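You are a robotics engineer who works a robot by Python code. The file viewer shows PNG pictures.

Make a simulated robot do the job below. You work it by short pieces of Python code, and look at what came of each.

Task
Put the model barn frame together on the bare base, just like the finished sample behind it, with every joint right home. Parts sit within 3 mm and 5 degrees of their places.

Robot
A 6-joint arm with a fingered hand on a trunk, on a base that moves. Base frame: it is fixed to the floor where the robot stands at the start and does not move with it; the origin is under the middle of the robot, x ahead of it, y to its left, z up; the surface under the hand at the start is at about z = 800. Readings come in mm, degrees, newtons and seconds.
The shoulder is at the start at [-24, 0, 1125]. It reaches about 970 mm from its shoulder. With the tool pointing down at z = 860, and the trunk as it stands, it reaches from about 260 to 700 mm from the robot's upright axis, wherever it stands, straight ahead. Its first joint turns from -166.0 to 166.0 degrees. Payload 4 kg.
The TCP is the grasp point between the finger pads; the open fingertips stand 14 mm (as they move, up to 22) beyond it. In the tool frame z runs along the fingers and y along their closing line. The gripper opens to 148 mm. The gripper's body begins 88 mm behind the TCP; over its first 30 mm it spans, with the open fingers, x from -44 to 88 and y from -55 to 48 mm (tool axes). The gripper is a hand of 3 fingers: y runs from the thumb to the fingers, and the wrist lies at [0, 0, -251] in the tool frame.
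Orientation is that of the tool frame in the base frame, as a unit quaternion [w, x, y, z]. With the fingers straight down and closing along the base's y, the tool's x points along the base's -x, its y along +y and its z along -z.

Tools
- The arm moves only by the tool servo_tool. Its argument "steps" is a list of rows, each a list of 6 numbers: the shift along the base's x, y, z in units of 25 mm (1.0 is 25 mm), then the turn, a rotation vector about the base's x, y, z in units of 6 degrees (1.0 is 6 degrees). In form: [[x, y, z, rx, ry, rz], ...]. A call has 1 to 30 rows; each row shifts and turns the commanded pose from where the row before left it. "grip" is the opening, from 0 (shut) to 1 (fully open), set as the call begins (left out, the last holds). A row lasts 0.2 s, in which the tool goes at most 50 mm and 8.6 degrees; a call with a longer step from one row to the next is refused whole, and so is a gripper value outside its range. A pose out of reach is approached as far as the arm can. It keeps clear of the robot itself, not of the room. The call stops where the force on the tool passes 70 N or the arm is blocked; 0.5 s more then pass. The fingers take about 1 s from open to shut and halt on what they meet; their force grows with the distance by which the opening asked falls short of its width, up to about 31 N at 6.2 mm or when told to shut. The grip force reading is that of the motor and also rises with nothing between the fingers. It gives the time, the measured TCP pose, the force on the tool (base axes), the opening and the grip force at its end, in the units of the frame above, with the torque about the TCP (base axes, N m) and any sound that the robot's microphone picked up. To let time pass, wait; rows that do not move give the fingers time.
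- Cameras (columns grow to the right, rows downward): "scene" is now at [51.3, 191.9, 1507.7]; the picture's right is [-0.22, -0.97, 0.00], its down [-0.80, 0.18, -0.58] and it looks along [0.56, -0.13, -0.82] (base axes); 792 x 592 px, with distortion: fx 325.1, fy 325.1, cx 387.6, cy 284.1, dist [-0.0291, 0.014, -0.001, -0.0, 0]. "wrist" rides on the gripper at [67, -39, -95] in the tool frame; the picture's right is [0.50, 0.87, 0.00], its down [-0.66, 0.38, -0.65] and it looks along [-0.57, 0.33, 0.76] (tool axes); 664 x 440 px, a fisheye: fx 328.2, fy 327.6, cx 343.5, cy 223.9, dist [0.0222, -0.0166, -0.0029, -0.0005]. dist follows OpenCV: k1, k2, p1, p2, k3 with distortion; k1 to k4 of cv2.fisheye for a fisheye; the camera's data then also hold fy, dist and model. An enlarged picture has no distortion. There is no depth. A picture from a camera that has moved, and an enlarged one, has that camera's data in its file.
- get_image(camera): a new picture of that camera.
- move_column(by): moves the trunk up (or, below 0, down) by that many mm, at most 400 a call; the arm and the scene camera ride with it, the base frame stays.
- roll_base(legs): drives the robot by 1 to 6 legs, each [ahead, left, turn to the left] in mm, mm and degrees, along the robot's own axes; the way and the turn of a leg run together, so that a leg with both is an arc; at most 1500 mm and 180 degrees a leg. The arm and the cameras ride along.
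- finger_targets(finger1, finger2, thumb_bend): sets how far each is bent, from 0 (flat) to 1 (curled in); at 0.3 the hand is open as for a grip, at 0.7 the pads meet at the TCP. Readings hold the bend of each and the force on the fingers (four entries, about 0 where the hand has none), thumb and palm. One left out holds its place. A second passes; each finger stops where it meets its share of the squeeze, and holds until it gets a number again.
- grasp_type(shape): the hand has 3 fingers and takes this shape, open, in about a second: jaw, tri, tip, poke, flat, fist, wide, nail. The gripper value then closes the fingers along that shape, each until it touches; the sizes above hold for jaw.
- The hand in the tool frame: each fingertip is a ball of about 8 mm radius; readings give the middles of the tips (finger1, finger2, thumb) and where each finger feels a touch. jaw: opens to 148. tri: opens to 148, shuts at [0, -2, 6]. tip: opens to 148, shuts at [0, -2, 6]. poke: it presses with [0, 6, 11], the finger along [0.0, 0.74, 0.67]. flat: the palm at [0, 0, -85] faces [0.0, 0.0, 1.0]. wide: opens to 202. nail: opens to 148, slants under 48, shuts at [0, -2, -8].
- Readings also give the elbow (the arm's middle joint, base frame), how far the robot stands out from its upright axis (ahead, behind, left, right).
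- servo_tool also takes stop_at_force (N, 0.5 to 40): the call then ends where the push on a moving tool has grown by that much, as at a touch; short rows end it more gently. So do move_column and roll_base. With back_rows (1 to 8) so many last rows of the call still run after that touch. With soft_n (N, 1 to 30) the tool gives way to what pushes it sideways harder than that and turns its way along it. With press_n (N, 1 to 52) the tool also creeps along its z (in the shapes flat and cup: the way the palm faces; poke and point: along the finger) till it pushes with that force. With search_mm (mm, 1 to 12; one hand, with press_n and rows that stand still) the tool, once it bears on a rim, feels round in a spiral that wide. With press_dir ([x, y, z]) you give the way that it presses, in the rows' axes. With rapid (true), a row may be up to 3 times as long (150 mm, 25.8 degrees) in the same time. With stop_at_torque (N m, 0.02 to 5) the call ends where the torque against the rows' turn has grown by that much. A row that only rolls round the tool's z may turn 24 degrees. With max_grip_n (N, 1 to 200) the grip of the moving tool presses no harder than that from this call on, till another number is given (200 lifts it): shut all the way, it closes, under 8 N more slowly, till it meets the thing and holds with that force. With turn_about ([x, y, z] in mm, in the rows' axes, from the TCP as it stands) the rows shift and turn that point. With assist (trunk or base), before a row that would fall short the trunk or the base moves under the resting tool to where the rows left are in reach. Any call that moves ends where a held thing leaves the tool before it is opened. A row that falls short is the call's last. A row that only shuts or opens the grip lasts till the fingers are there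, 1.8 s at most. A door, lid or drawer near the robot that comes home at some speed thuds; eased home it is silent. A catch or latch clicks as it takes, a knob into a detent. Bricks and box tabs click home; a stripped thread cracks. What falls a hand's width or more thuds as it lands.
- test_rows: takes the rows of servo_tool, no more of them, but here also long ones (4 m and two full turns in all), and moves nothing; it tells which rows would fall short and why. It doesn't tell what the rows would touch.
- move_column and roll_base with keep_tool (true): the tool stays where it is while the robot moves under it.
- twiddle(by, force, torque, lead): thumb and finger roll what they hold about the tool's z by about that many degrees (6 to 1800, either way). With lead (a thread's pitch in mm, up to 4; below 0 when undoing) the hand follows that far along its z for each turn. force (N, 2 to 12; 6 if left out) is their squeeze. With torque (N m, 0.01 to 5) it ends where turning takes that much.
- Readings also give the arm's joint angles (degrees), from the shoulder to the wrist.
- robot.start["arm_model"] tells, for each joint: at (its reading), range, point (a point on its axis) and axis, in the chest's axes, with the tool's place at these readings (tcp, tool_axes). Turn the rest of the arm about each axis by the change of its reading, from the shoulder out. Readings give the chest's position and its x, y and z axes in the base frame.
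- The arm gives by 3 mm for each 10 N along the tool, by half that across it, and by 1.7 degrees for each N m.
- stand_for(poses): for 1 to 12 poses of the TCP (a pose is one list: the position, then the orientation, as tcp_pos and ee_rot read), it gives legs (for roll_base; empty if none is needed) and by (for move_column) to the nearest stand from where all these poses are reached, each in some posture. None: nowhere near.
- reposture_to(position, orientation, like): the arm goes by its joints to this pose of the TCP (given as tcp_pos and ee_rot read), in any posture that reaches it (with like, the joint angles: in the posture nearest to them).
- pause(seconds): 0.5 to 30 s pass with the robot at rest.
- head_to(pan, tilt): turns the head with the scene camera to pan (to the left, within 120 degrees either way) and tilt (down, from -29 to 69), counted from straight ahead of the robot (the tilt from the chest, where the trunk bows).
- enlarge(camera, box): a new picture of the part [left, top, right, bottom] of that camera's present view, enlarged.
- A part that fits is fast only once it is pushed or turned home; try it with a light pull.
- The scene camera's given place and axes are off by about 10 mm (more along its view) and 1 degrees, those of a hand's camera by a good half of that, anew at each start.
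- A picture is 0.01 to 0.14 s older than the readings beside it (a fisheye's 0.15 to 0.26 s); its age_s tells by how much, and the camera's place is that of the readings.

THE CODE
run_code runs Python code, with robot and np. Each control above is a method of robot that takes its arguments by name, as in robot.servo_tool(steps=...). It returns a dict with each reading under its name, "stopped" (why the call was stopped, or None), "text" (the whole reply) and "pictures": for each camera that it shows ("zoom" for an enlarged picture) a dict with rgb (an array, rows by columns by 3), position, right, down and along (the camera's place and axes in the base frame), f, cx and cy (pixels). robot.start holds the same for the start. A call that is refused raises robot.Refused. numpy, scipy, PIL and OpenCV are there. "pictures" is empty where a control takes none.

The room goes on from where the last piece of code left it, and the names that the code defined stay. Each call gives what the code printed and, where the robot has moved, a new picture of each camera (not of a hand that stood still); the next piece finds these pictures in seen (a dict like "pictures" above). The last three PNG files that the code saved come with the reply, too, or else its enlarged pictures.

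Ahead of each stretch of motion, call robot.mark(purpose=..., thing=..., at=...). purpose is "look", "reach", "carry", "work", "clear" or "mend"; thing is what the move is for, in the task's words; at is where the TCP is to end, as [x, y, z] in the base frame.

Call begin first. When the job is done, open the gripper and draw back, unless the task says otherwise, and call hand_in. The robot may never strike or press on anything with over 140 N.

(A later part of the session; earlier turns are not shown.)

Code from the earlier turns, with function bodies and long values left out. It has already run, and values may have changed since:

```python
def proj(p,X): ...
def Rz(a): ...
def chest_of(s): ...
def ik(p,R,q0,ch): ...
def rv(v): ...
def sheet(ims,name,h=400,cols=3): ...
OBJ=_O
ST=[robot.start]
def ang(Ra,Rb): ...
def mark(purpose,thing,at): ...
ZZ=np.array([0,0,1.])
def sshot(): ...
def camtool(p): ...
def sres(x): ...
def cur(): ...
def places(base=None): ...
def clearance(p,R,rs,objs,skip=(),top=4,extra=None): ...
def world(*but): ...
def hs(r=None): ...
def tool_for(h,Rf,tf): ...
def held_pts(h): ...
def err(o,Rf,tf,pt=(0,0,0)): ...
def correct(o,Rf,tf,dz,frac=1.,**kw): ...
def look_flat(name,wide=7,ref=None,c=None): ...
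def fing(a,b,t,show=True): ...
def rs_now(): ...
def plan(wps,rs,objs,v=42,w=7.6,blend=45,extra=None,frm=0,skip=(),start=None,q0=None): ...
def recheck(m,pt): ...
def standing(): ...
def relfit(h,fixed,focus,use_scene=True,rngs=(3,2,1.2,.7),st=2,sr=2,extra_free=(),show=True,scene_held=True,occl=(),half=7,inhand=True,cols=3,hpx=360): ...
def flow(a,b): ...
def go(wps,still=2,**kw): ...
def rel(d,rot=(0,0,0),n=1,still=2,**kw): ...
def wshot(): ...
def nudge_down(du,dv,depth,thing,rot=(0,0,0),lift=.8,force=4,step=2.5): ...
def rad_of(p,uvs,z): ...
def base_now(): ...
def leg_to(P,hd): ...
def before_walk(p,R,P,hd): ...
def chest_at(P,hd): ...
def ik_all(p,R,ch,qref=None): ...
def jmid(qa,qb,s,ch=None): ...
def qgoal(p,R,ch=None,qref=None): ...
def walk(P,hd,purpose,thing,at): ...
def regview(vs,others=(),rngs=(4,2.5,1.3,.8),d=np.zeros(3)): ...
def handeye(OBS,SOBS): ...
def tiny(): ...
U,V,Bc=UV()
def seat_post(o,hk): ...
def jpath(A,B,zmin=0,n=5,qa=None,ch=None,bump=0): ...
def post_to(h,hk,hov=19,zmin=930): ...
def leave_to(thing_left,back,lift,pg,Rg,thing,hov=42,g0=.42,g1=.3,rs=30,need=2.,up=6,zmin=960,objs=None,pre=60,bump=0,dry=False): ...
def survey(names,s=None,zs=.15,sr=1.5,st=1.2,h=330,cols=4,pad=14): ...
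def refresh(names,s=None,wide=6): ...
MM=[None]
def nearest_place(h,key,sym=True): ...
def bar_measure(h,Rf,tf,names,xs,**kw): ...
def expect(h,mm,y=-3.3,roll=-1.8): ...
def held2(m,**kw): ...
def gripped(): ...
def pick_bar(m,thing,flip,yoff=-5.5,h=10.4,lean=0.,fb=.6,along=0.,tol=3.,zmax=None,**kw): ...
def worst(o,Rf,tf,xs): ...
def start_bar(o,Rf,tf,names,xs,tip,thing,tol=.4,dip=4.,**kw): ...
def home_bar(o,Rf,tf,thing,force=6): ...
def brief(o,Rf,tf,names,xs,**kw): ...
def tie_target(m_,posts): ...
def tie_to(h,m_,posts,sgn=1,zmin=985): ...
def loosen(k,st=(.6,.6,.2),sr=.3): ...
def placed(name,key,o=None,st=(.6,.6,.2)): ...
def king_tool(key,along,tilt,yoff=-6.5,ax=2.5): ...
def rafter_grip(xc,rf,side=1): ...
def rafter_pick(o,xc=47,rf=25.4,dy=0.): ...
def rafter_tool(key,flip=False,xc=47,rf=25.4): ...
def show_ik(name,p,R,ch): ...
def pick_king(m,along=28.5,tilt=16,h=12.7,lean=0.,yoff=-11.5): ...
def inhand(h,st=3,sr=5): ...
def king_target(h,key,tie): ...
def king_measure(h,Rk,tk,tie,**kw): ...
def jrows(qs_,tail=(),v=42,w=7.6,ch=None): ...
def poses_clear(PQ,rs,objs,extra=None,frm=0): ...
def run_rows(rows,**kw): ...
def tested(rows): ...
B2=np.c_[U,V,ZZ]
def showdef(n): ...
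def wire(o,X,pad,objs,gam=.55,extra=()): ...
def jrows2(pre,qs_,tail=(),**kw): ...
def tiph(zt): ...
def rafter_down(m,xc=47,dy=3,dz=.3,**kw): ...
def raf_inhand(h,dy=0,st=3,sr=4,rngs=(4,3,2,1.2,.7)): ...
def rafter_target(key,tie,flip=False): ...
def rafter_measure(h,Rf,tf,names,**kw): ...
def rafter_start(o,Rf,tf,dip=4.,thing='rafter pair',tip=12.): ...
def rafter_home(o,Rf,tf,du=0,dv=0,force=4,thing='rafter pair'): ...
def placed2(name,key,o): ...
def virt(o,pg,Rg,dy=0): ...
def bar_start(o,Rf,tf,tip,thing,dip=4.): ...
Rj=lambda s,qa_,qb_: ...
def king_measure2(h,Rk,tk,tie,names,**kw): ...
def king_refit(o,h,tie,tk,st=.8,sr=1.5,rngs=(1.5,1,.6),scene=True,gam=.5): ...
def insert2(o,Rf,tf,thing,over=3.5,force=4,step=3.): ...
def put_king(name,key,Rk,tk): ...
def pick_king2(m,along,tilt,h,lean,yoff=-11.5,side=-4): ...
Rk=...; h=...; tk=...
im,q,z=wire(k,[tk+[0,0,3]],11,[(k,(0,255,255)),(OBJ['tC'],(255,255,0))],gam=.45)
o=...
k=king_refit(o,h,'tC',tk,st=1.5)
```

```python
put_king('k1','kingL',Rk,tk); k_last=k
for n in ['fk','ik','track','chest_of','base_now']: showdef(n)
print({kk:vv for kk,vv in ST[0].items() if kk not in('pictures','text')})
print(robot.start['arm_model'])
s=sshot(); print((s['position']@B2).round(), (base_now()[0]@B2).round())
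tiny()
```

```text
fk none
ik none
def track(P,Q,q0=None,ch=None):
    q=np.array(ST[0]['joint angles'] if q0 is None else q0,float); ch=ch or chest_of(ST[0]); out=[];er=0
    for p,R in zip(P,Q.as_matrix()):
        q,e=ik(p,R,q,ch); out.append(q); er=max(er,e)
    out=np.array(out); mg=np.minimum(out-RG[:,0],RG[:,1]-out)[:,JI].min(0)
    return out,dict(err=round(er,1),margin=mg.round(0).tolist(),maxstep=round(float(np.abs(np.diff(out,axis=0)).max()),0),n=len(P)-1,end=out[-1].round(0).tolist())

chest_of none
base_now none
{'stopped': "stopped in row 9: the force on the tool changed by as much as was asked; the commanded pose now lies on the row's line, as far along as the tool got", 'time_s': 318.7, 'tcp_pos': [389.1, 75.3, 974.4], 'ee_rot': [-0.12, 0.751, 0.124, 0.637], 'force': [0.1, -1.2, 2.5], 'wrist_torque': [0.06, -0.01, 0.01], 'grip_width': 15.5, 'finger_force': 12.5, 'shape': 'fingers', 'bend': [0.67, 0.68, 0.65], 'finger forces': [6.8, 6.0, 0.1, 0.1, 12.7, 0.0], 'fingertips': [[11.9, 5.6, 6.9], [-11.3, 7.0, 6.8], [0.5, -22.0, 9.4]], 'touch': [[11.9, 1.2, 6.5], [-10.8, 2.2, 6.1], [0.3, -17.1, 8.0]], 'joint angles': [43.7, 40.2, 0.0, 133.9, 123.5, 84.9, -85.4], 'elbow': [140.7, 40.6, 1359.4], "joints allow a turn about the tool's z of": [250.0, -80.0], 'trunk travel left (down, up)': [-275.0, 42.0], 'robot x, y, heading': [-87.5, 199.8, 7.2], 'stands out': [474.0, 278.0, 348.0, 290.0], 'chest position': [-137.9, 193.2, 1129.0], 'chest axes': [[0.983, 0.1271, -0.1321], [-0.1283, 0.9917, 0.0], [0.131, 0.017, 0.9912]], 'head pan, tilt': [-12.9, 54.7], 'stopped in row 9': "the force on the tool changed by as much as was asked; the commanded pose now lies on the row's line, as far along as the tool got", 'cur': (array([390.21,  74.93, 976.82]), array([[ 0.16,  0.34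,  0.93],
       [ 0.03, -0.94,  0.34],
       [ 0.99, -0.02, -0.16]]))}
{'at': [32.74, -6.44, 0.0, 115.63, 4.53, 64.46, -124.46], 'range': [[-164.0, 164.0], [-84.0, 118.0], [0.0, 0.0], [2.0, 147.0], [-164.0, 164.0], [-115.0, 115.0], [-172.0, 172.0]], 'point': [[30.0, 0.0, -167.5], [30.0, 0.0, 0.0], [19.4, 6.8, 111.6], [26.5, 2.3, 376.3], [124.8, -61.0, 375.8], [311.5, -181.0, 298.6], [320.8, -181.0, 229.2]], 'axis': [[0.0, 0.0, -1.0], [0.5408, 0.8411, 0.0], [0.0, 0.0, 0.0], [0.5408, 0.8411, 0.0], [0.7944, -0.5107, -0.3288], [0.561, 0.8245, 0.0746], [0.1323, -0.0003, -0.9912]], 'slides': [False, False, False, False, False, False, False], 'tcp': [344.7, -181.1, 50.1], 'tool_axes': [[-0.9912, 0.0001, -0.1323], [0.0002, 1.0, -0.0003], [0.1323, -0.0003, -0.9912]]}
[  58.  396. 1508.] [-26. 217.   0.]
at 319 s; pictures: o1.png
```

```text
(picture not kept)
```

```python
AM=robot.start['arm_model']; AP=np.array(AM['point']); AA=np.array(AM['axis']); A0=np.array(AM['at'])
def armpts(q,ch):
    c,Rc=ch; R=np.eye(3); t=np.zeros(3); out=[]
    for i in range(7):
        out.append(R@AP[i]+t)
        if i==2: continue
        Ri_=rv(AA[i]*(q[i]-A0[i])); t=t+R@(AP[i]-Ri_@AP[i]); R=R@Ri_
    return np.array(out)@Rc.T+c
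print(armpts(np.array(ST[0]['joint angles']),chest_of(ST[0])).round())
def segd(a,b,P0,P1):
    s=np.linspace(0,1,40)[:,None]; X=P0+(P1-P0)*s; d=b-a; t=np.clip((X-a)@d/(d@d),0,1); return np.linalg.norm(X-(a+t[:,None]*d),axis=1).min()
s=sshot(); b_,a_=base_now(); CAMO=Rz(-a_)@(s['position']-b_)
def vis(q,p,R,ch,P,hd,X):
    cam=np.r_[P[:2],0]+Rz(hd)@CAMO; J=armpts(q,ch)
    caps=[(J[1],J[3],68),(J[3],J[4],68),(J[4],J[5],55),(J[5],p-R[:,2]*110,48)]
    return [round(min(segd(a,b,cam,x)-r for a,b,r in caps)) for x in X], round(min(segd(a,b,cam,cam-[0,0,1])-r for a,b,r in caps))
pl=places(); H0=np.degrees(np.arctan2(U[1],U[0]))
def best(p,R,ch):
    L=[x for x in ik_all(p,R,ch) if x[1]>0]; return max(L,key=lambda x:x[1]) if L else (None,-1)
gR1=rafter_pick(OBJ['r1']); gR2=rafter_pick(OBJ['r2']); tL=rafter_tool('rafterL',True); tR=rafter_tool('rafterR',False)
print((gR1[0]@B2).round(),(gR1[1].T@B2).round(2)[0],(gR2[0]@B2).round(),(gR2[1].T@B2).round(2)[0])
for P_ in ((140,-180),(135,-100),(130,-250)):
  for hu in (-30,0,20,40):
    P=P_[0]*U+P_[1]*V; hd=hu+H0; c2=chest_at(P,hd); out=[]
    for nm,(p,R),key in (('r1',gR1,None),('r2',gR2,None),('L',tL,'rafterL'),('R',tR,'rafterR')):
        q,mg=best(p,R,c2)
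        if q is None: out.append((nm,None)); continue
        X=[pl[key]['t']+U*x for x in(-88,88)] if key else [p]
        out.append((nm,round(q[0]),round(mg),vis(q,p,R,c2,P,hd,X)))
    print(P_,hu,out)
tiny()
```

```text
[[-130.  194.  959.]
 [-108.  197. 1125.]
 [ -39.  155. 1203.]
 [ 142.   41. 1358.]
 [ 168.   10. 1248.]
 [ 156.   -8. 1014.]
 [ 221.   15. 1003.]]
[ 815. -175.  815.] [0.55 0.83 0.  ] [ 445. -598.  815.] [0.61 0.79 0.  ]
(140, -180) -30 [('r1', -29, 42, ([6], 303)), ('r2', 23, 51, ([23], 309)), ('L', -87, 8, ([-8, 48], 186)), ('R', 15, 12, ([64, 85], 317))]
(140, -180) 0 [('r1', 0, 40, ([28], 342)), ('r2', 52, 50, ([23], 342)), ('L', -58, 7, ([-58, -7], 189)), ('R', 43, 11, ([56, 86], 349))]
(140, -180) 20 [('r1', 19, 41, ([31], 358)), ('r2', 71, 48, ([-6], 354)), ('L', -39, 7, ([-50, -31], 218)), ('R', 62, 11, ([42, 86], 360))]
(140, -180) 40 [('r1', 38, 43, ([26], 365)), ('r2', 91, 47, ([-42], 360)), ('L', -20, 8, ([-35, -45], 256)), ('R', 82, 11, ([23, 85], 364))]
(135, -100) -30 [('r1', -23, 35, ([9], 322)), ('r2', 27, 66, ([28], 337)), ('L', -80, 15, ([-8, 35], 161)), ('R', 21, 4, ([47, 86], 336))]
(135, -100) 0 [('r1', 6, 34, ([28], 354)), ('r2', 56, 65, ([15], 358)), ('L', -51, 15, ([-55, -17], 178)), ('R', 49, 3, ([34, 86], 359))]
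(135, -100) 20 [('r1', 26, 36, ([29], 364)), ('r2', 76, 63, ([-14], 364)), ('L', -33, 16, ([-57, -36], 213)), ('R', 68, 3, ([17, 86], 364))]
(135, -100) 40 [('r1', 45, 39, ([19], 365)), ('r2', 95, 62, ([-49], 365)), ('L', -14, 17, ([-46, -43], 253)), ('R', 88, 4, ([-5, 67], 365))]
(130, -250) -30 [('r1', -35, 33, ([-7], 310)), ('r2', 17, 41, ([18], 285)), ('L', None), ('R', 8, 18, ([86, 83], 298))]
(130, -250) 0 [('r1', -6, 30, ([19], 346)), ('r2', 46, 39, ([25], 326)), ('L', None), ('R', 36, 16, ([83, 84], 337))]
(130, -250) 20 [('r1', 14, 31, ([26], 360)), ('r2', 65, 38, ([4], 342)), ('L', None), ('R', 54, 15, ([73, 84], 353))]
(130, -250) 40 [('r1', 33, 33, ([25], 365)), ('r2', 85, 37, ([-30], 352)), ('L', None), ('R', 73, 15, ([56, 83], 361))]
at 319 s; pictures: o1.png
```

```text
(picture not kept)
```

```python
ch=chest_of(ST[0])
for hu in (-30,-15):
    P=135*U-150*V; hd=hu+H0; c2=chest_at(P,hd); L=[x for x in ik_all(*tL,c2) if x[1]>0]; print([(q.round().tolist(),round(m_)) for q,m_ in L])
    q1_=[x for x in ik_all(gR1[0]+ZZ*100,gR1[1],c2) if x[1]>0]; print('r1',[(q.round().tolist(),round(m_)) for q,m_ in q1_]); print('r2',[(q.round().tolist(),round(m_)) for q,m_ in ik_all(*gR2,c2) if m_>0]); print('R',[(q.round().tolist(),round(m_)) for q,m_ in ik_all(*tR,c2) if m_>0])
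    qL=min(L,key=lambda x:np.abs(x[0]-q1_[0][0]).sum())[0]; qm=(q1_[0][0]+qL)/2; qm[1]-=15
    rows,PQ,qq=jrows([q1_[0][0],qm,qL],v=90,w=20); t=robot.test_rows(steps=rows[:30])['text']; print(len(rows),t.split('\n')[0][:600])
tiny()
```

```text
[([-84.0, 55.0, 0.0, 112.0, -37.0, 104.0, -147.0], 11), ([-84.0, 55.0, 0.0, 112.0, 143.0, -104.0, 33.0], 11)]
r1 [([-27.0, 60.0, 0.0, 41.0, -4.0, 72.0, 32.0], 39)]
r2 [([24.0, 47.0, 0.0, 89.0, 5.0, 38.0, -20.0], 58)]
R [([17.0, 51.0, 0.0, 102.0, 45.0, 106.0, -134.0], 9), ([17.0, 51.0, 0.0, 102.0, -135.0, -106.0, 46.0], 9)]
28 every row is in reach
[([-69.0, 53.0, 0.0, 111.0, -37.0, 105.0, -148.0], 10), ([-69.0, 53.0, 0.0, 111.0, 143.0, -105.0, 32.0], 10)]
r1 [([-13.0, 60.0, 0.0, 40.0, -2.0, 73.0, 32.0], 38)]
r2 [([39.0, 47.0, 0.0, 90.0, 8.0, 37.0, -22.0], 57)]
R [([31.0, 52.0, 0.0, 103.0, 46.0, 106.0, -135.0], 9), ([31.0, 52.0, 0.0, 103.0, -134.0, -106.0, 45.0], 9)]
27 every row is in reach
at 319 s; pictures: scene, wrist, o1.png
```

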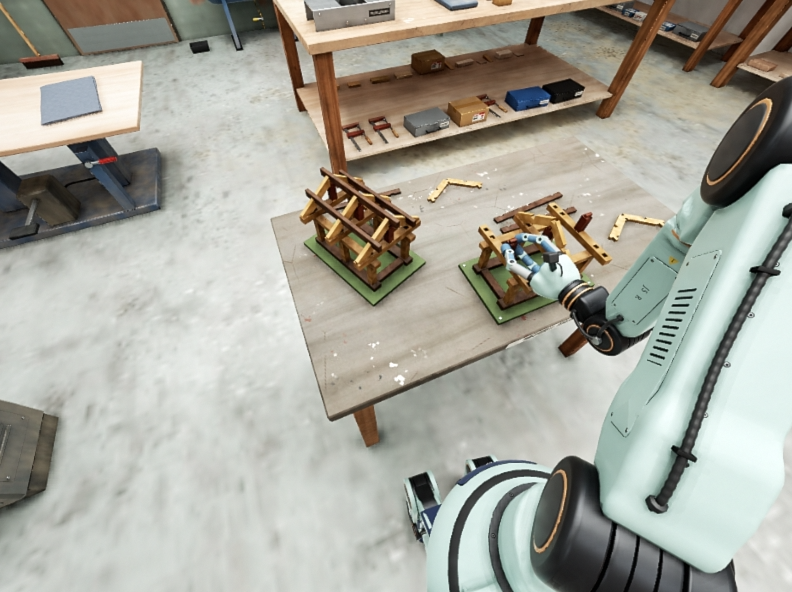

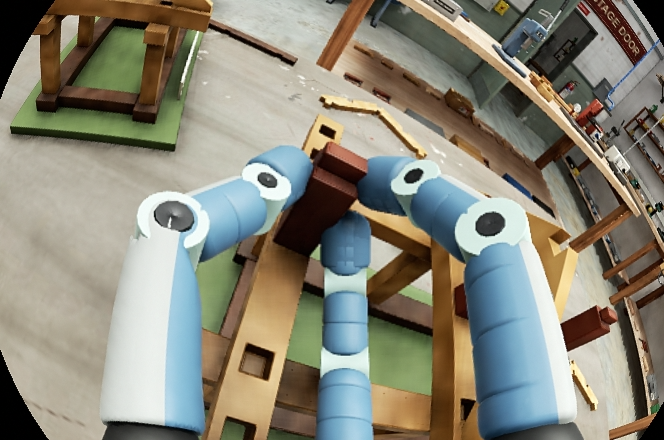

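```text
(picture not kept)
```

```python
P=132*U-160*V; hd=-30+H0; p0,R0=cur()
pg,Rg=rafter_pick(OBJ['r2'],dy=3); pw_,Rw_=before_walk(pg+[0,0,255],Rg,P,hd); print((pw_@B2).round())
qw=ik(pw_,Rw_,[24,25,0,85,3,62,-20],ch)[0]; print(qw.round())
b0=p0+R0@[0,3,-3]+ZZ*2; b1=p0+R0@[0,4,-20]+ZZ*14; b2=p0+R0@[0,4,-22]+ZZ*62; q2=ik(b2,R0,ST[0]['joint angles'],ch)[0]; print(q2.round())
wp=[(b2,R0)]+[(b2+(pw_-b2)*s+ZZ*(22*np.sin(np.pi*s)+8),Rj(s,q2,qw)) for s in(.25,.5,.75)]+[(pw_,Rw_)]
qs,inf,c=plan(wp,[34]*3,world(),42,7.6,40,start=(b1,R0),frm=2)
# the hand's way during the roll
b_,a_=base_now(); mn=99e9
for s_ in np.linspace(0,1,21):
    Ps=b_+(np.r_[P[:2],0]-b_)*s_; Rr=Rz((hd-a_)*s_); mn=min(mn,clearance(Ps+Rr@(pw_-b_),Rr@Rw_,[34]*3,world())[0][1][0])
print('roll clearance',mn)
if c[0][1][0]>6 and inf['maxstep']<25 and inf['err']<2 and min(inf['margin'])>2 and mn>25:
    mark('clear','king post',b1); fing(.672,.672,.555)
    r=go([(b0,R0),(b1,R0),(b1+ZZ*14,R0)],v=12,still=0,show=False,blend=3,ease=False); print(r['force'],r['finger forces'],r['stopped'])
    if not r['stopped']:
        mark('reach','rafter pair',pg); r=go(wp,v=42,w=7.6,blend=40,show=False,grip=.338,still=0); print(r['force'],r['stopped'],r['joint angles'])
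        r=walk(P,hd,'reach','rafter pair',pg); print((cur()[0]@B2).round())
tiny()
```

```text
[ 423.  -85. 1070.]
[ 25.  25.   0.  82.   3.  67. -18.]
[ 48.  28.   0. 138. 118.  81. -78.]
{'err': 0.0, 'margin': [112.0, 81.0, 10.0, 44.0, 26.0, 88.0], 'maxstep': 10.0, 'n': 19, 'end': [25.0, 25.0, 0.0, 82.0, 3.0, 67.0, -18.0]} 
  [('k1', (19.8, 'f2tip', '2/51')), ('tC', (39.0, 'f2d', '2/51')), ('r3', (41.1, 'f2m', '20/51')), ('l2', (45.3, 'f2m', '2/51')), ('pB', (47.6, 'f2m', '2/51'))]
roll clearance 45.7
F [-0.2, -0.2, 0.6] {'bend': [0.67, 0.67, 0.54], 'finger forces': [0.1, 0.1, 0.0, 0.0, 0.0, 0.1], 'fingertips': [[11.7, 7.5, 5.7], [-11.6, 7.6, 5.5], [0.4, -41.5, 7.2]], 'touch': None}
[-0.8, 0.5, 0.1] [0.0, 0.0, 0.1, 0.0, 0.0, 0.0] None
[-0.5, -0.2, 0.4] None [24.7, 24.6, 0.0, 82.6, 3.7, 65.7, -18.3]
stand (u,v) [ 136. -161.] heading -13.7 stopped None t 328.7
[ 449. -598. 1067.]
at 329 s; pictures: scene, wrist, o1.png
```

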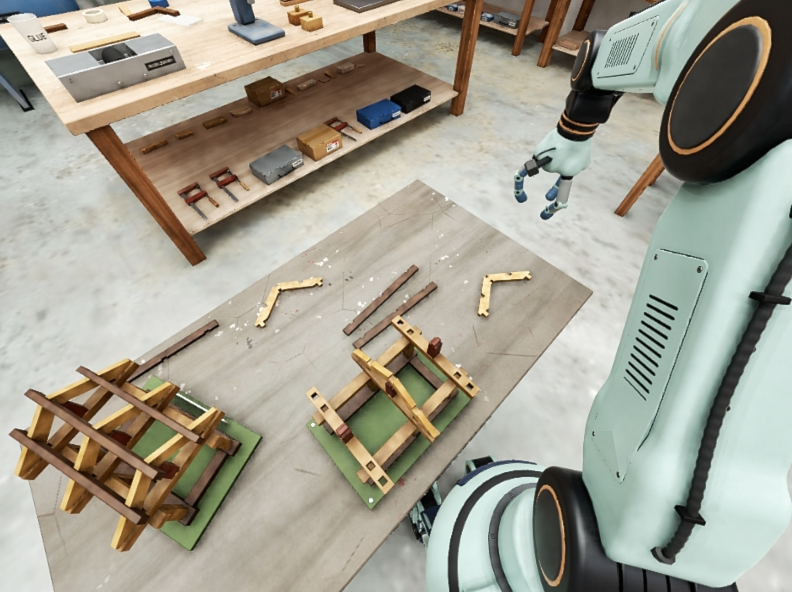

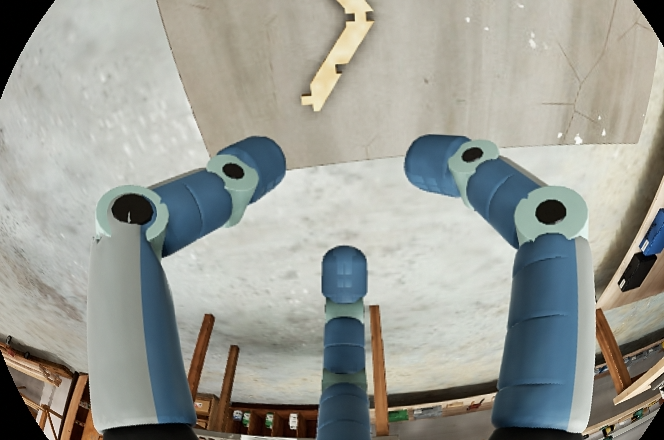

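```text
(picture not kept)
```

```python
s=sshot(); keepRT={n:(OBJ[n]['R'].copy(),OBJ[n]['t'].copy()) for n in standing()}
ims=survey(['k1','k2','tA','tB','tC','r3'],s=s,zs=1.0); sheet(ims,'o2.png',h=330,cols=6)
pg,Rg=rafter_pick(OBJ['r2'],dy=3); mark('reach','rafter pair',pg)
r=go([(pg+[0,0,42],Rg)],v=42,show=False); m=look_flat('r2'); sheet([m['im']],'o1.png',h=300)
```

```text
kingL off [-0.1  1.   0.1] turn [0.6 1.1 0.2] | kingR off [ 0.6 -0.3  0.6] turn [ 0.3  0.4 -0.1] | tieR off [ 0.5 -0.2  1. ] turn [ 0.1 -1.1  0.3] | tieM off [ 0.3 -0.1  0.6] turn [ 0.2 -1.1  0.1] | tieL off [0.3 0.5 0.5] turn [-0.1 -1.2 -0.1] | rafterM off [0.9 0.2 1.6] turn [ 0.1  0.  -0.2] | 
fit: [('w244', 'r2', 168, 0.07), ('w244', 'r2', 113, 0.21)]
r2 shift [ 1.6  0.4 -0.1] table 800.5
at 331 s; pictures: scene, wrist, o1.png
```

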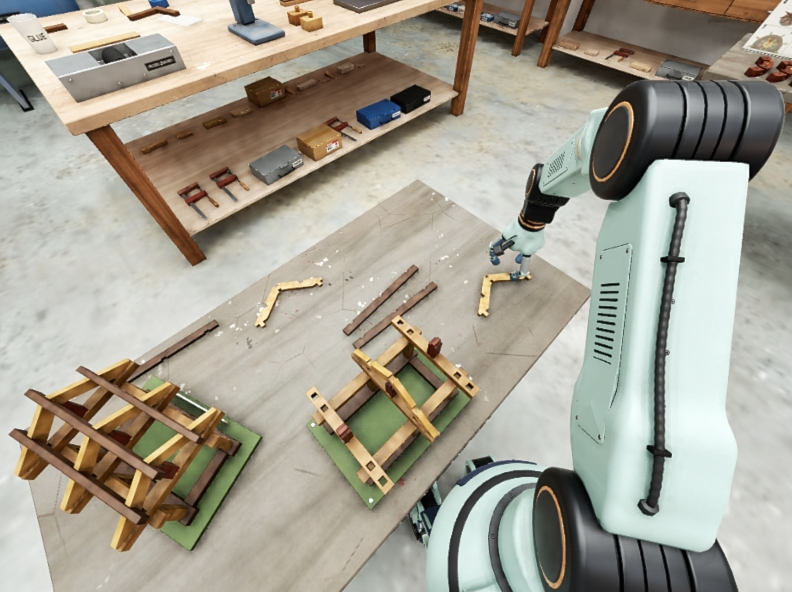

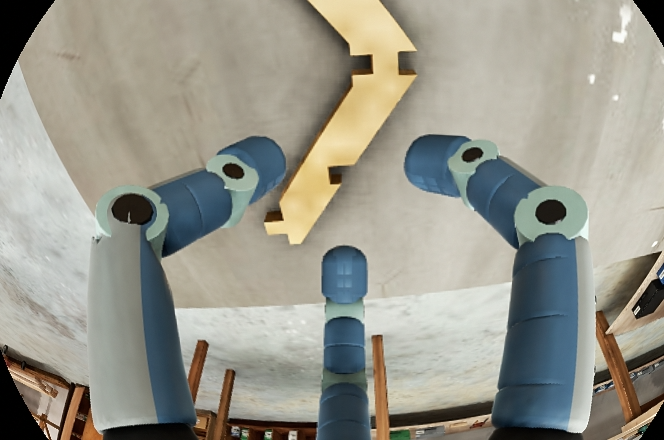

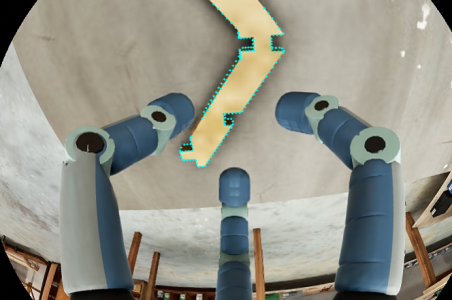

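```python
for n,(R_,t_) in keepRT.items(): OBJ[n]['R']=R_; OBJ[n]['t']=t_
def rafter_take(m,name,dy=1.2,dz=.3):
    mm=rafter_down(m,dy=dy,dz=dz,max_grip_n=18); MM[0]=mm; p,R=camtool(wshot()); th=(p+R@[0,0,6])[2]-mm['zt']
    if th>8.95: rel([0,0,8.55-th],show=False); mm=recheck(mm,rafter_grip(47,25.4)[0]); MM[0]=mm; th=(camtool(wshot())[0]+R@[0,0,6])[2]-mm['zt']
    if max(ST[0]['finger forces'])>.45 or th>9.0 or abs(mm['g'][0])>2.5: print('NOT GRIPPED',th); sheet([mm['im']],'o1.png',h=440); return
    fing(.605,.605,.8)
    if not gripped(): print('NOT GRIPPED'); return
    h=dict(mm); h['name']=name; h=raf_inhand(h,dy=3.5-mm['g'][1]); sheet(h['ims'],'o1.png',h=330); return h
h=rafter_take(m,'r2')
if h:
    Rf,tf=rafter_target('rafterR','tA'); mark('carry','rafter pair',tool_for(h,Rf,tf)[0]); r=rel([0,0,25],n=3,show=False); print(r['force'],gripped()); hs()
    h['Rt']=rv([-4,0,0])@h['Rt']; pr,Rr=rafter_grip(47,25.4); h['tt']=np.array([-.5,1,.4])-h['Rt']@pr
    h=raf_inhand(h); sheet(h['ims'],'o1.png',h=330)
    pi_,Ri=tool_for(h,Rf,tf); ch=chest_of(ST[0]); show_ik('goal',pi_,Ri,ch); print(clearance(pi_,Ri,[39,39,26],world('r2'),top=5))
```

```text
F [0.0, -0.9, 0.6] ff [0.0, 0.1, 0.1, 0.1, 0.0, 0.0] None
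fit: [('w245', 'r2', 167, 0.07), ('w245', 'r2', 141, 0.11)]
grasp point in tool [ 2.5 -2.2  1.4] tip height 10.0 axis [-0.83  0.56  0.  ]
tips (model) [9.7, 10.0, 10.2] read [9.6 9.7 9.9] turn [-0.4  0.4  0.2]
fit: [('w248', 'r2', 165, 0.07), ('w248', 'r2', 141, 0.11)]
grasp point in tool [ 3.  -2.1 -0.1] tip height 8.5 axis [-0.83  0.56  0.  ]
NOT GRIPPED 8.496768985125982
at 333 s; pictures: scene, wrist, o1.png
```

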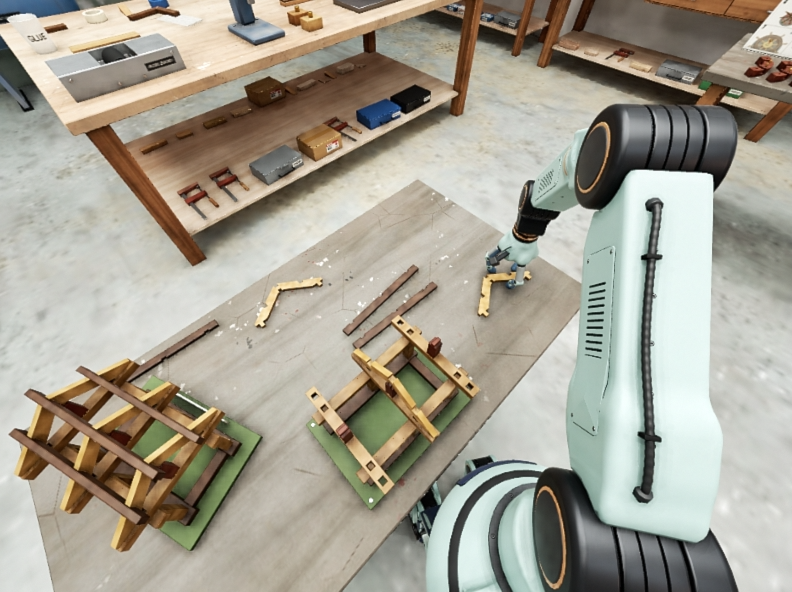

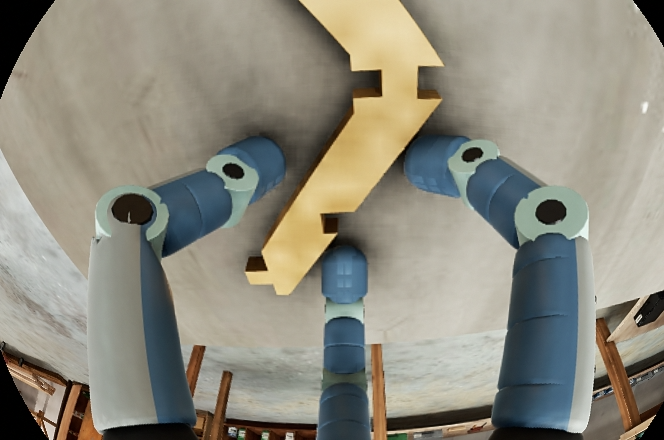

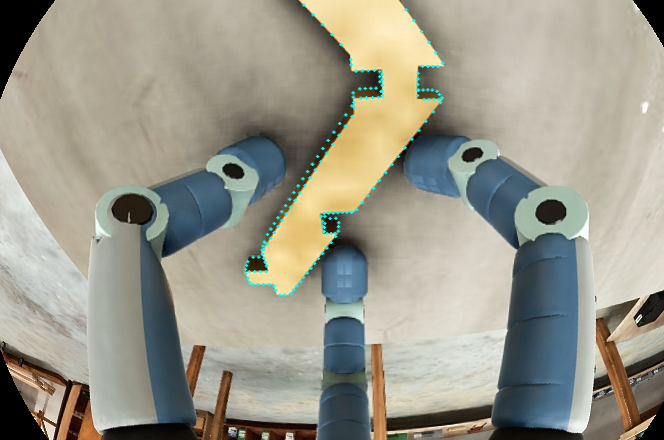

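```python
mm=MM[0]; fing(.605,.605,.8)
def lift_check(h,Rf,tf):
    pr,Rr=rafter_grip(47,25.4); g=h['tt']+h['Rt']@pr
    mark('carry','rafter pair',tool_for(h,Rf,tf)[0]); r=rel([0,0,25],n=3,show=False); print(r['force'],gripped()); hs()
    h=dict(h); h['Rt']=rv([-4,0,0])@h['Rt']; h['tt']=np.array([g[0],1,.4])-h['Rt']@pr
    h=raf_inhand(h); sheet(h['ims'],'o1.png',h=330); return h
if gripped():
    h=dict(mm); h['name']='r2'; h=raf_inhand(h,dy=3.5-mm['g'][1])
    Rf,tf=rafter_target('rafterR','tA'); h=lift_check(h,Rf,tf)
    pi_,Ri=tool_for(h,Rf,tf); ch=chest_of(ST[0]); show_ik('goal',pi_,Ri,ch); print(clearance(pi_,Ri,[39,39,26],world('r2'),top=5))
    p0,R0=cur(); qa=ik(p0+[0,0,40],R0,ST[0]['joint angles'],ch)[0]; qb=ik(pi_+[0,0,50]-V*20,Ri,[17,51,0,102,45,106,-134],ch)[0]; print(qa.round(),qb.round())
    for f,dq1 in ((.5,0),(.5,-5),(.5,-10)):
        qm=qa+(qb-qa)*f; qm[1]+=dq1
        rows,PQ,qq=jrows([qa,qm,qb],[(pi_+[0,0,22],Ri)],v=36,w=6.5); print(f,dq1,len(rows),PQ[0][:,2].max().round(),poses_clear(PQ,rs_now(),world('r2'),held_pts(h),frm=3))
```

```text
F [-0.8, 1.1, 3.6] {'bend': [0.59, 0.59, 0.66], 'finger forces': [7.8, 7.0, 0.0, 0.1, 13.8, 0.1], 'fingertips': [[21.7, 16.4, 7.2], [-24.6, 14.8, 5.7], [0.0, -16.2, 6.8]], 'touch': [[24.0, 11.3, 8.9], [-23.8, 9.5, 5.4], [0.5, -13.7, 7.7]]}
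fit: [('w250', 'r2', 110, 0.14), ('w250', 'r2', 149, 0.06)]
grip point in tool [2.7 2.9 0.7] turn [-0.2  0.1 -1. ]
[-0.8, -0.5, -0.4] True
{'bend': [0.6, 0.59, 0.67], 'finger forces': [5.6, 6.9, 0.0, 0.1, 12.5, 0.0], 'fingertips': [[18.7, 17.7, 6.6], [-24.1, 13.5, 5.8], [-0.1, -17.1, 8.5]], 'touch': [[19.8, 11.5, 6.7], [-23.7, 8.3, 6.6], [-0.4, -12.6, 7.4]]}
fit: [('w251', 'r2', 109, 0.14), ('w251', 'r2', 144, 0.07)]
grip point in tool [2.4 4.  0.7] turn [-1.5 -0.4  1.1]
goal [ 447. -253.] [([16, 51, 102, 45, 105, -135], 10), ([16, 51, 102, -135, -105, 45], 10)]
[('tA', (-0.1, 'thd')), ('k2', (9.3, 'thd')), ('l1', (23.1, 'thd')), ('pC', (23.3, 'thtip')), ('l2', (60.5, 'thm'))]
[ 24.  40.   0.  90.   4.  44. -19.] [  18.   45.    0.  102.   44.  109. -131.]
0.5 0 24 1013.0 [('k2', (14.8, 'thd', '119/119')), ('tA', (15.0, 'held', '119/119')), ('l1', (18.5, 'held', '103/119')), ('pF', (27.2, 'held', '119/119'))]
0.5 -5 24 1014.0 [('k2', (14.8, 'thd', '119/119')), ('tA', (15.0, 'held', '119/119')), ('l1', (25.1, 'held', '103/119')), ('pF', (27.2, 'held', '119/119'))]
0.5 -10 24 1016.0 [('k2', (14.8, 'thd', '119/119')), ('tA', (15.0, 'held', '119/119')), ('pF', (27.2, 'held', '119/119')), ('pC', (28.3, 'held', '119/119'))]
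at 335 s; pictures: scene, wrist, o1.png
```

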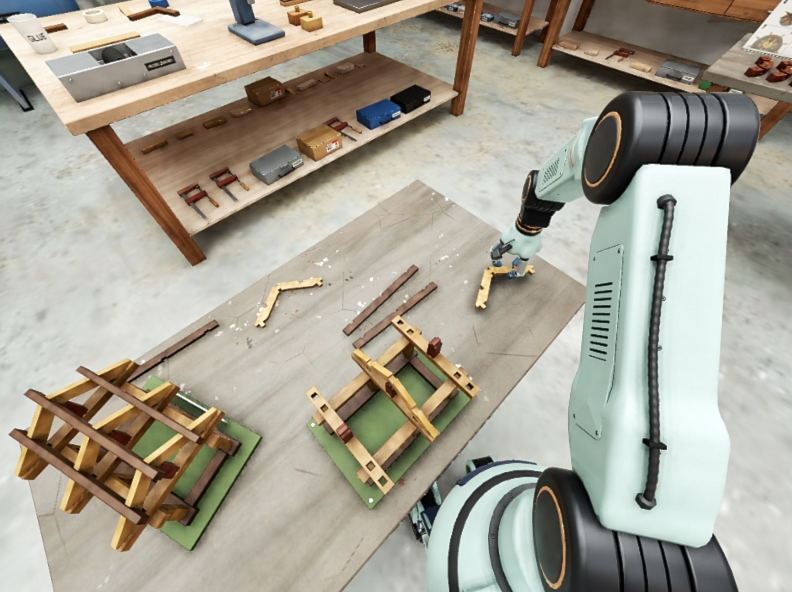

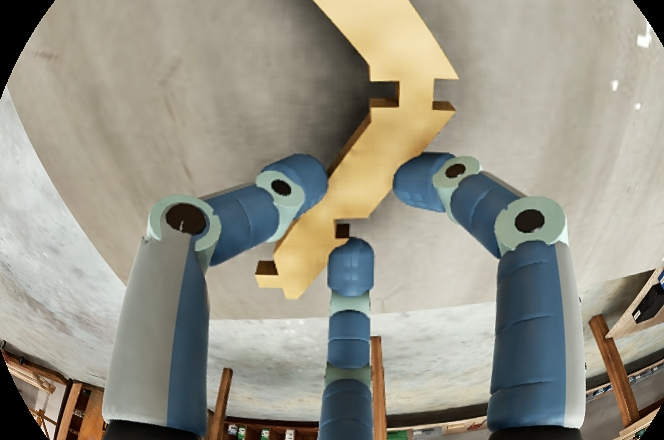

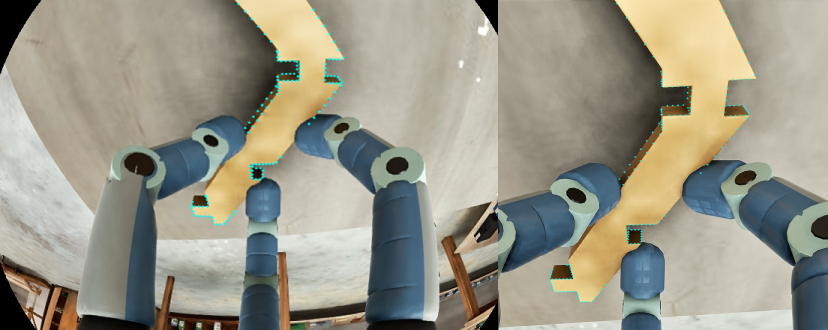

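```python
print(clearance(pi_,Ri,rs_now(),world('r2'),top=2),clearance(pi_,Ri,[42,42,21.5],world('r2'),top=2))
qm=(qa+qb)/2; qm[1]+=-5
rows,PQ,qq=jrows([qa,qm,qb],[(pi_+[0,0,22],Ri)],v=36,w=6.5)
if tested(rows):
    mark('carry','rafter pair',pi_); r=run_rows(rows); print(gripped()); hs()
    h=raf_inhand(h); namesR=['tA','k2','l1','l2','tB','r3']
    o=rafter_measure(h,Rf,tf,namesR,inhand=False,half=5,hpx=330)
```

```text
[('tA', (6.4, 'thd')), ('k2', (13.6, 'thd'))] [('tA', (3.5, 'thd')), ('k2', (11.6, 'thd'))]
24 rows: every row is in reach
F [-0.3, -1.0, 0.1] ff [5.6, 6.8, 0.0, 0.0, 12.6, 0.0] None q [16.0, 47.9, 0.0, 103.5, 45.3, 105.9, -133.3] t 340.4
True
{'bend': [0.61, 0.59, 0.67], 'finger forces': [5.6, 6.8, 0.0, 0.0, 12.6, 0.0], 'fingertips': [[18.0, 17.5, 6.3], [-25.5, 13.5, 6.1], [-0.1, -17.1, 8.5]], 'touch': [[19.0, 11.8, 7.2], [-23.4, 7.4, 6.3], [-0.6, -11.5, 7.5]]}
fit: [('w252', 'r2', 109, 0.19), ('w252', 'r2', 148, 0.09)]
grip point in tool [1.2 3.1 1.3] turn [-2.3 -1.6  6. ]
res [(64, 0.06), (47, 0.12), (115, 0.16), (83, 0.14), (28, 0.23), (66, 0.4), (76, 0.41), (109, 0.19), (119, 0.08), (80, 0.08), (100, 0.19), (67, 0.15), (97, 0.37), (39, 0.05), (210, 0.12), (60, 0.17), (98, 0.15), (97, 0.09), (433, 0.39), (124, 0.32), (41, 0.36), (115, 0.17), (107, 0.28), (134, 0.34), (176, 0.59), (172, 0.38), (71, 0.15), (73, 0.25), (38, 0.54), (54, 0.66)] off [ 1.   1.2 -1.2] in hand [ 21.1 -51.1  13.4] moved [ 0.1 -0.1 -0.4] 0.2
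   grip-side tenon [  1.26   0.29 -17.45]   other tenon [  0.54  -4.33 -32.31]   slot [ -3.82  -1.73 -24.68]  turn [-0.23 -4.84  1.52]
at 340 s; pictures: scene, wrist, o1.png
```

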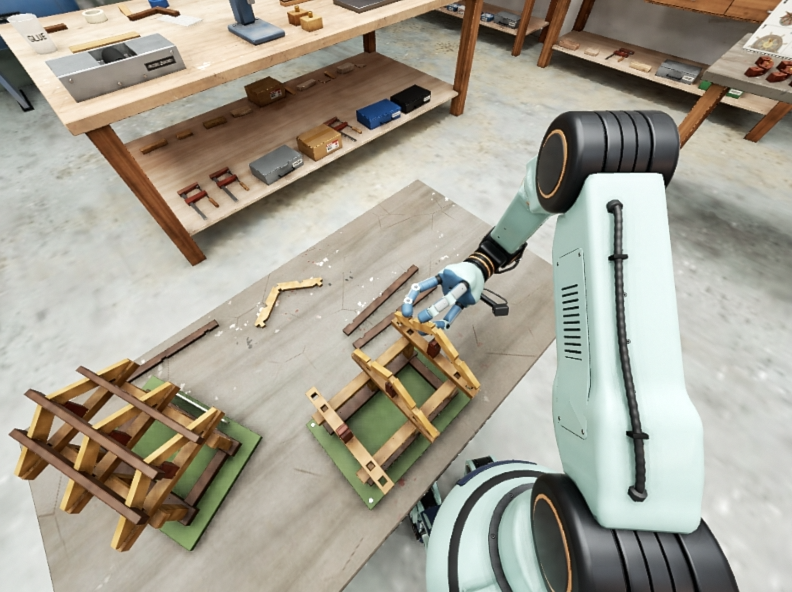

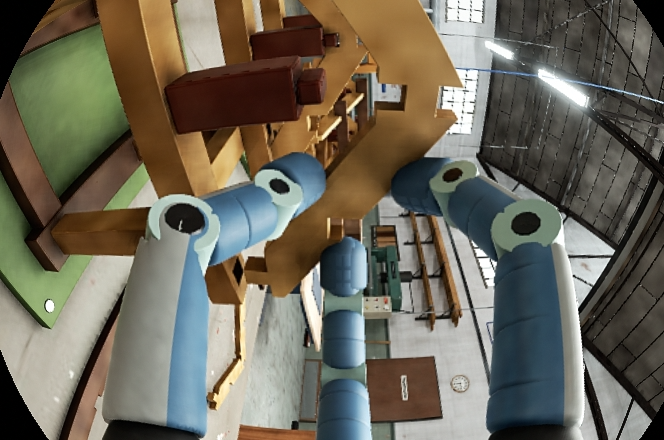

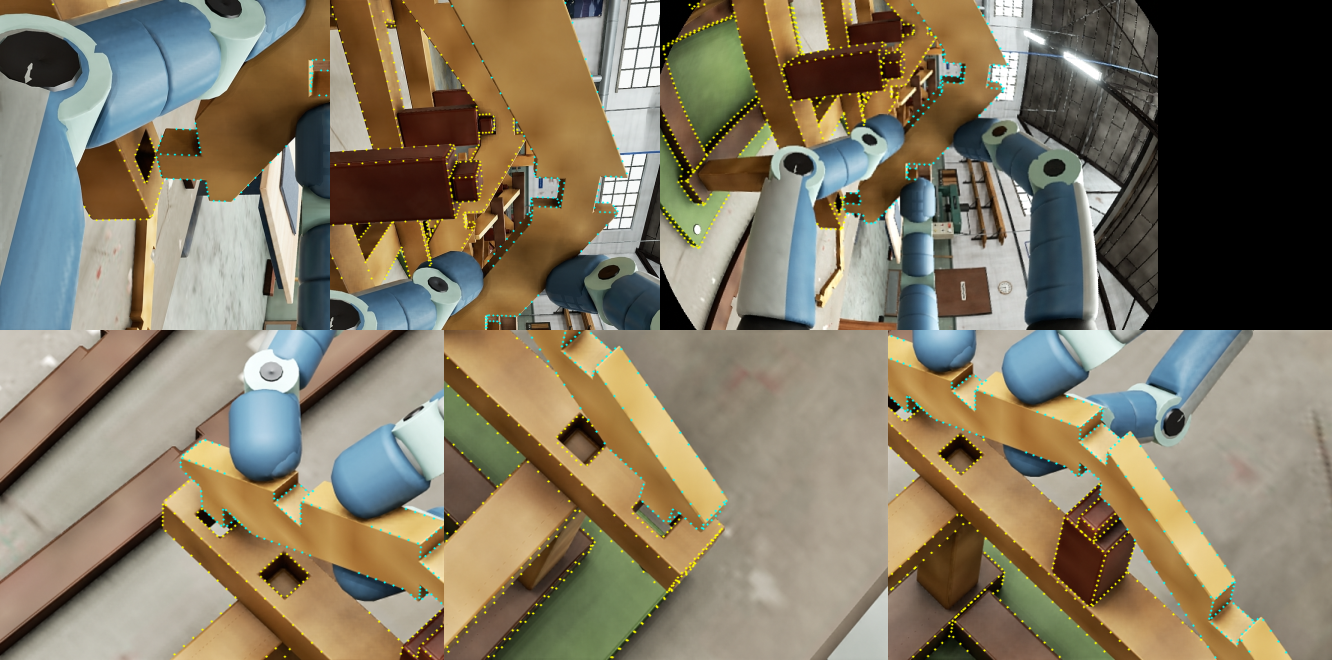

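```python
h.update(Rt=o['Rt'],tt=o['tt'],off=o['off']); pi_,Ri=tool_for(h,Rf,tf); show_ik('goal',pi_,Ri,ch); print(clearance(pi_,Ri,rs_now(),world('r2'),top=3))
mark('carry','rafter pair',pi_); r=correct(o,Rf,tf,15.5,n=3,show=False); print(r['force'],r['finger forces']); hs()
h=raf_inhand(h)
o=rafter_measure(h,Rf,tf,namesR,inhand=False,half=3,extra_free=('tA','k2'),hpx=330)
Rf2,tf2=rafter_target('rafterR','tA'); print('tie moved',((tf2-tf)@B2).round(2),ang(Rf2,Rf),'king',((OBJ['k2']['t']+OBJ['k2']['R']@[48,0,0]-tf2)@B2).round(2))
```

```text
goal [ 447. -253.] [([16, 51, 101, 44, 105, -139], 10), ([16, 51, 101, -136, -105, 41], 10)]
[('tA', (7.0, 'thd')), ('k2', (15.3, 'thd')), ('l1', (22.4, 'thd'))]
move [-2.32 -1.37 -5.53] [ 1.17 -4.7   1.52]
[0.1, 0.3, -0.2] [5.5, 6.8, 0.0, 0.0, 12.7, 0.1]
{'bend': [0.61, 0.59, 0.67], 'finger forces': [5.5, 6.8, 0.0, 0.0, 12.7, 0.1], 'fingertips': [[18.0, 17.5, 6.3], [-25.5, 13.5, 6.1], [-0.1, -17.1, 8.5]], 'touch': [[19.2, 12.7, 6.7], [-23.6, 8.0, 6.2], [-0.8, -12.0, 6.6]]}
fit: [('w255', 'r2', 106, 0.19), ('w255', 'r2', 143, 0.1)]
grip point in tool [1.2 3.1 1.3] turn [-2.2 -1.7  6.1]
res [(63, 0.13), (39, 0.1), (117, 0.16), (72, 0.12), (54, 0.27), (70, 0.38), (110, 0.23), (102, 0.07), (84, 0.11), (116, 0.19), (65, 0.1), (109, 0.07), (39, 0.07), (210, 0.1), (60, 0.12), (100, 0.05), (98, 0.07), (435, 0.32), (126, 0.16), (44, 0.32), (117, 0.16), (127, 0.29), (134, 0.11), (177, 0.26), (165, 0.16), (67, 0.14), (71, 0.26), (35, 0.85), (41, 0.46)] off [ 2.6  2.9 -0.2] in hand [ 21.3 -51.3  13. ] moved [ 0.3 -0.3 -0.8] 0.6
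   grip-side tenon [  2.31   1.72 -16.18]   other tenon [  2.3    1.72 -14.9 ]   slot [  2.71   1.77 -15.54]  turn [-0.05  0.42 -0.  ]
tie moved [-0.3  -0.52  0.  ] 0.4082144540020081 king [ 0.07  0.31 48.46]
at 341 s; pictures: scene, wrist, o1.png
```

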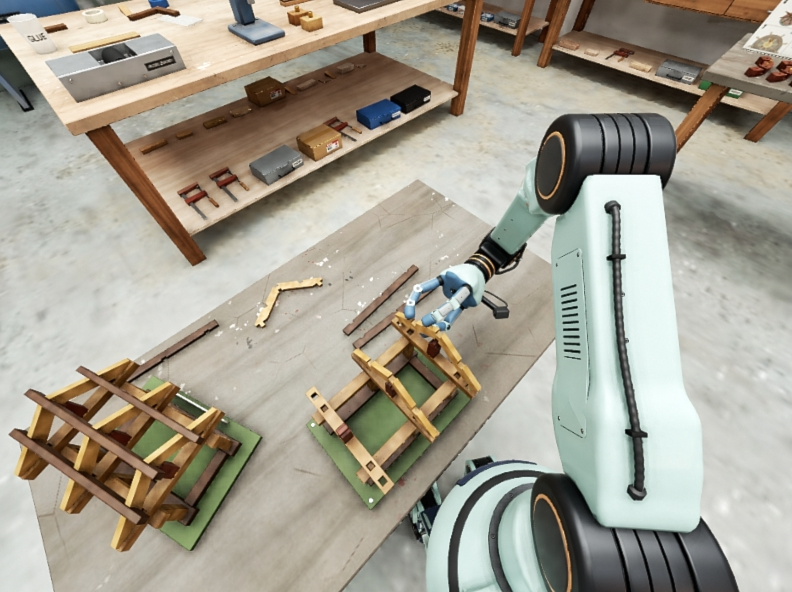

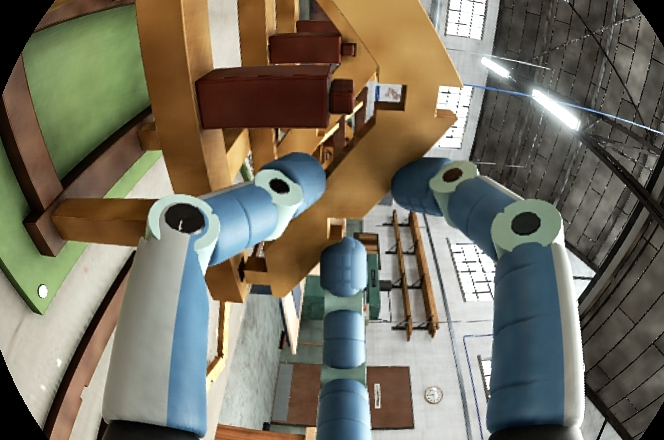

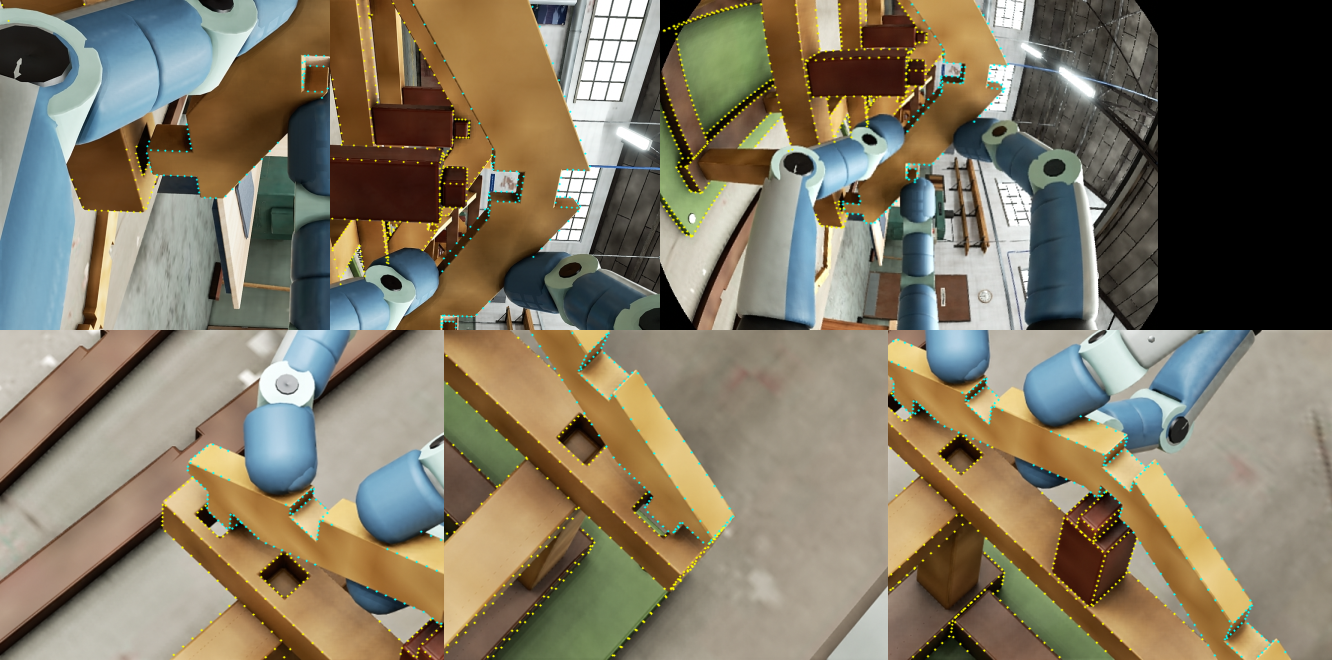

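```python
Rf,tf=Rf2,tf2; h.update(Rt=o['Rt'],tt=o['tt'],off=o['off'])
mark('carry','rafter pair',pi_); r=correct(o,Rf,tf,14.2,n=1,show=False)
o=rafter_measure(h,Rf,tf,namesR,inhand=False,half=3,extra_free=('tA','k2'),hpx=330,show=False)
Rf2,tf2=rafter_target('rafterR','tA'); print('tie moved',((tf2-tf)@B2).round(2),ang(Rf2,Rf)); Rf,tf=Rf2,tf2
wv=max(np.abs((((tf+Rf@[x,-12,0])-(o['t']+o['R']@[x,-12,0]))@B2)[:2]).max() for x in(-88,88)); print('worst',wv)
if wv<1.3:
    rafter_start(o,Rf,tf); h.update(Rt=o['Rt'],tt=o['tt'],off=o['off'])
    o=rafter_measure(h,Rf,tf,namesR,inhand=True,half=3,hpx=330,show=False)
```

```text
move [ 1.88  2.19 -1.65] [-0.17  0.38  0.4 ]
   grip-side tenon [ -0.7    0.03 -14.25]   other tenon [ -0.7   -0.32 -14.64]   slot [ -0.83  -0.07 -14.45]  turn [-0.08 -0.13  0.12]
tie moved [-0.04  0.02  0.  ] 0.01615080332507679
worst 0.7394913784019104
side [ -0.83   0.02 -14.34] turn [-0.08 -0.13  0.1 ]
[0.1, 0.5, -0.6] [0.03, -0.01, 0.01] [5.5, 6.8, 0.1, 0.1, 12.7, 0.0] None
   grip-side tenon [ 0.02 -0.4  -8.75]   other tenon [ 0.02 -0.3  -9.14]   slot [-0.1  -0.39 -8.94]  turn [ 0.04 -0.13 -0.03]
at 344 s; pictures: scene, wrist, o1.png
```

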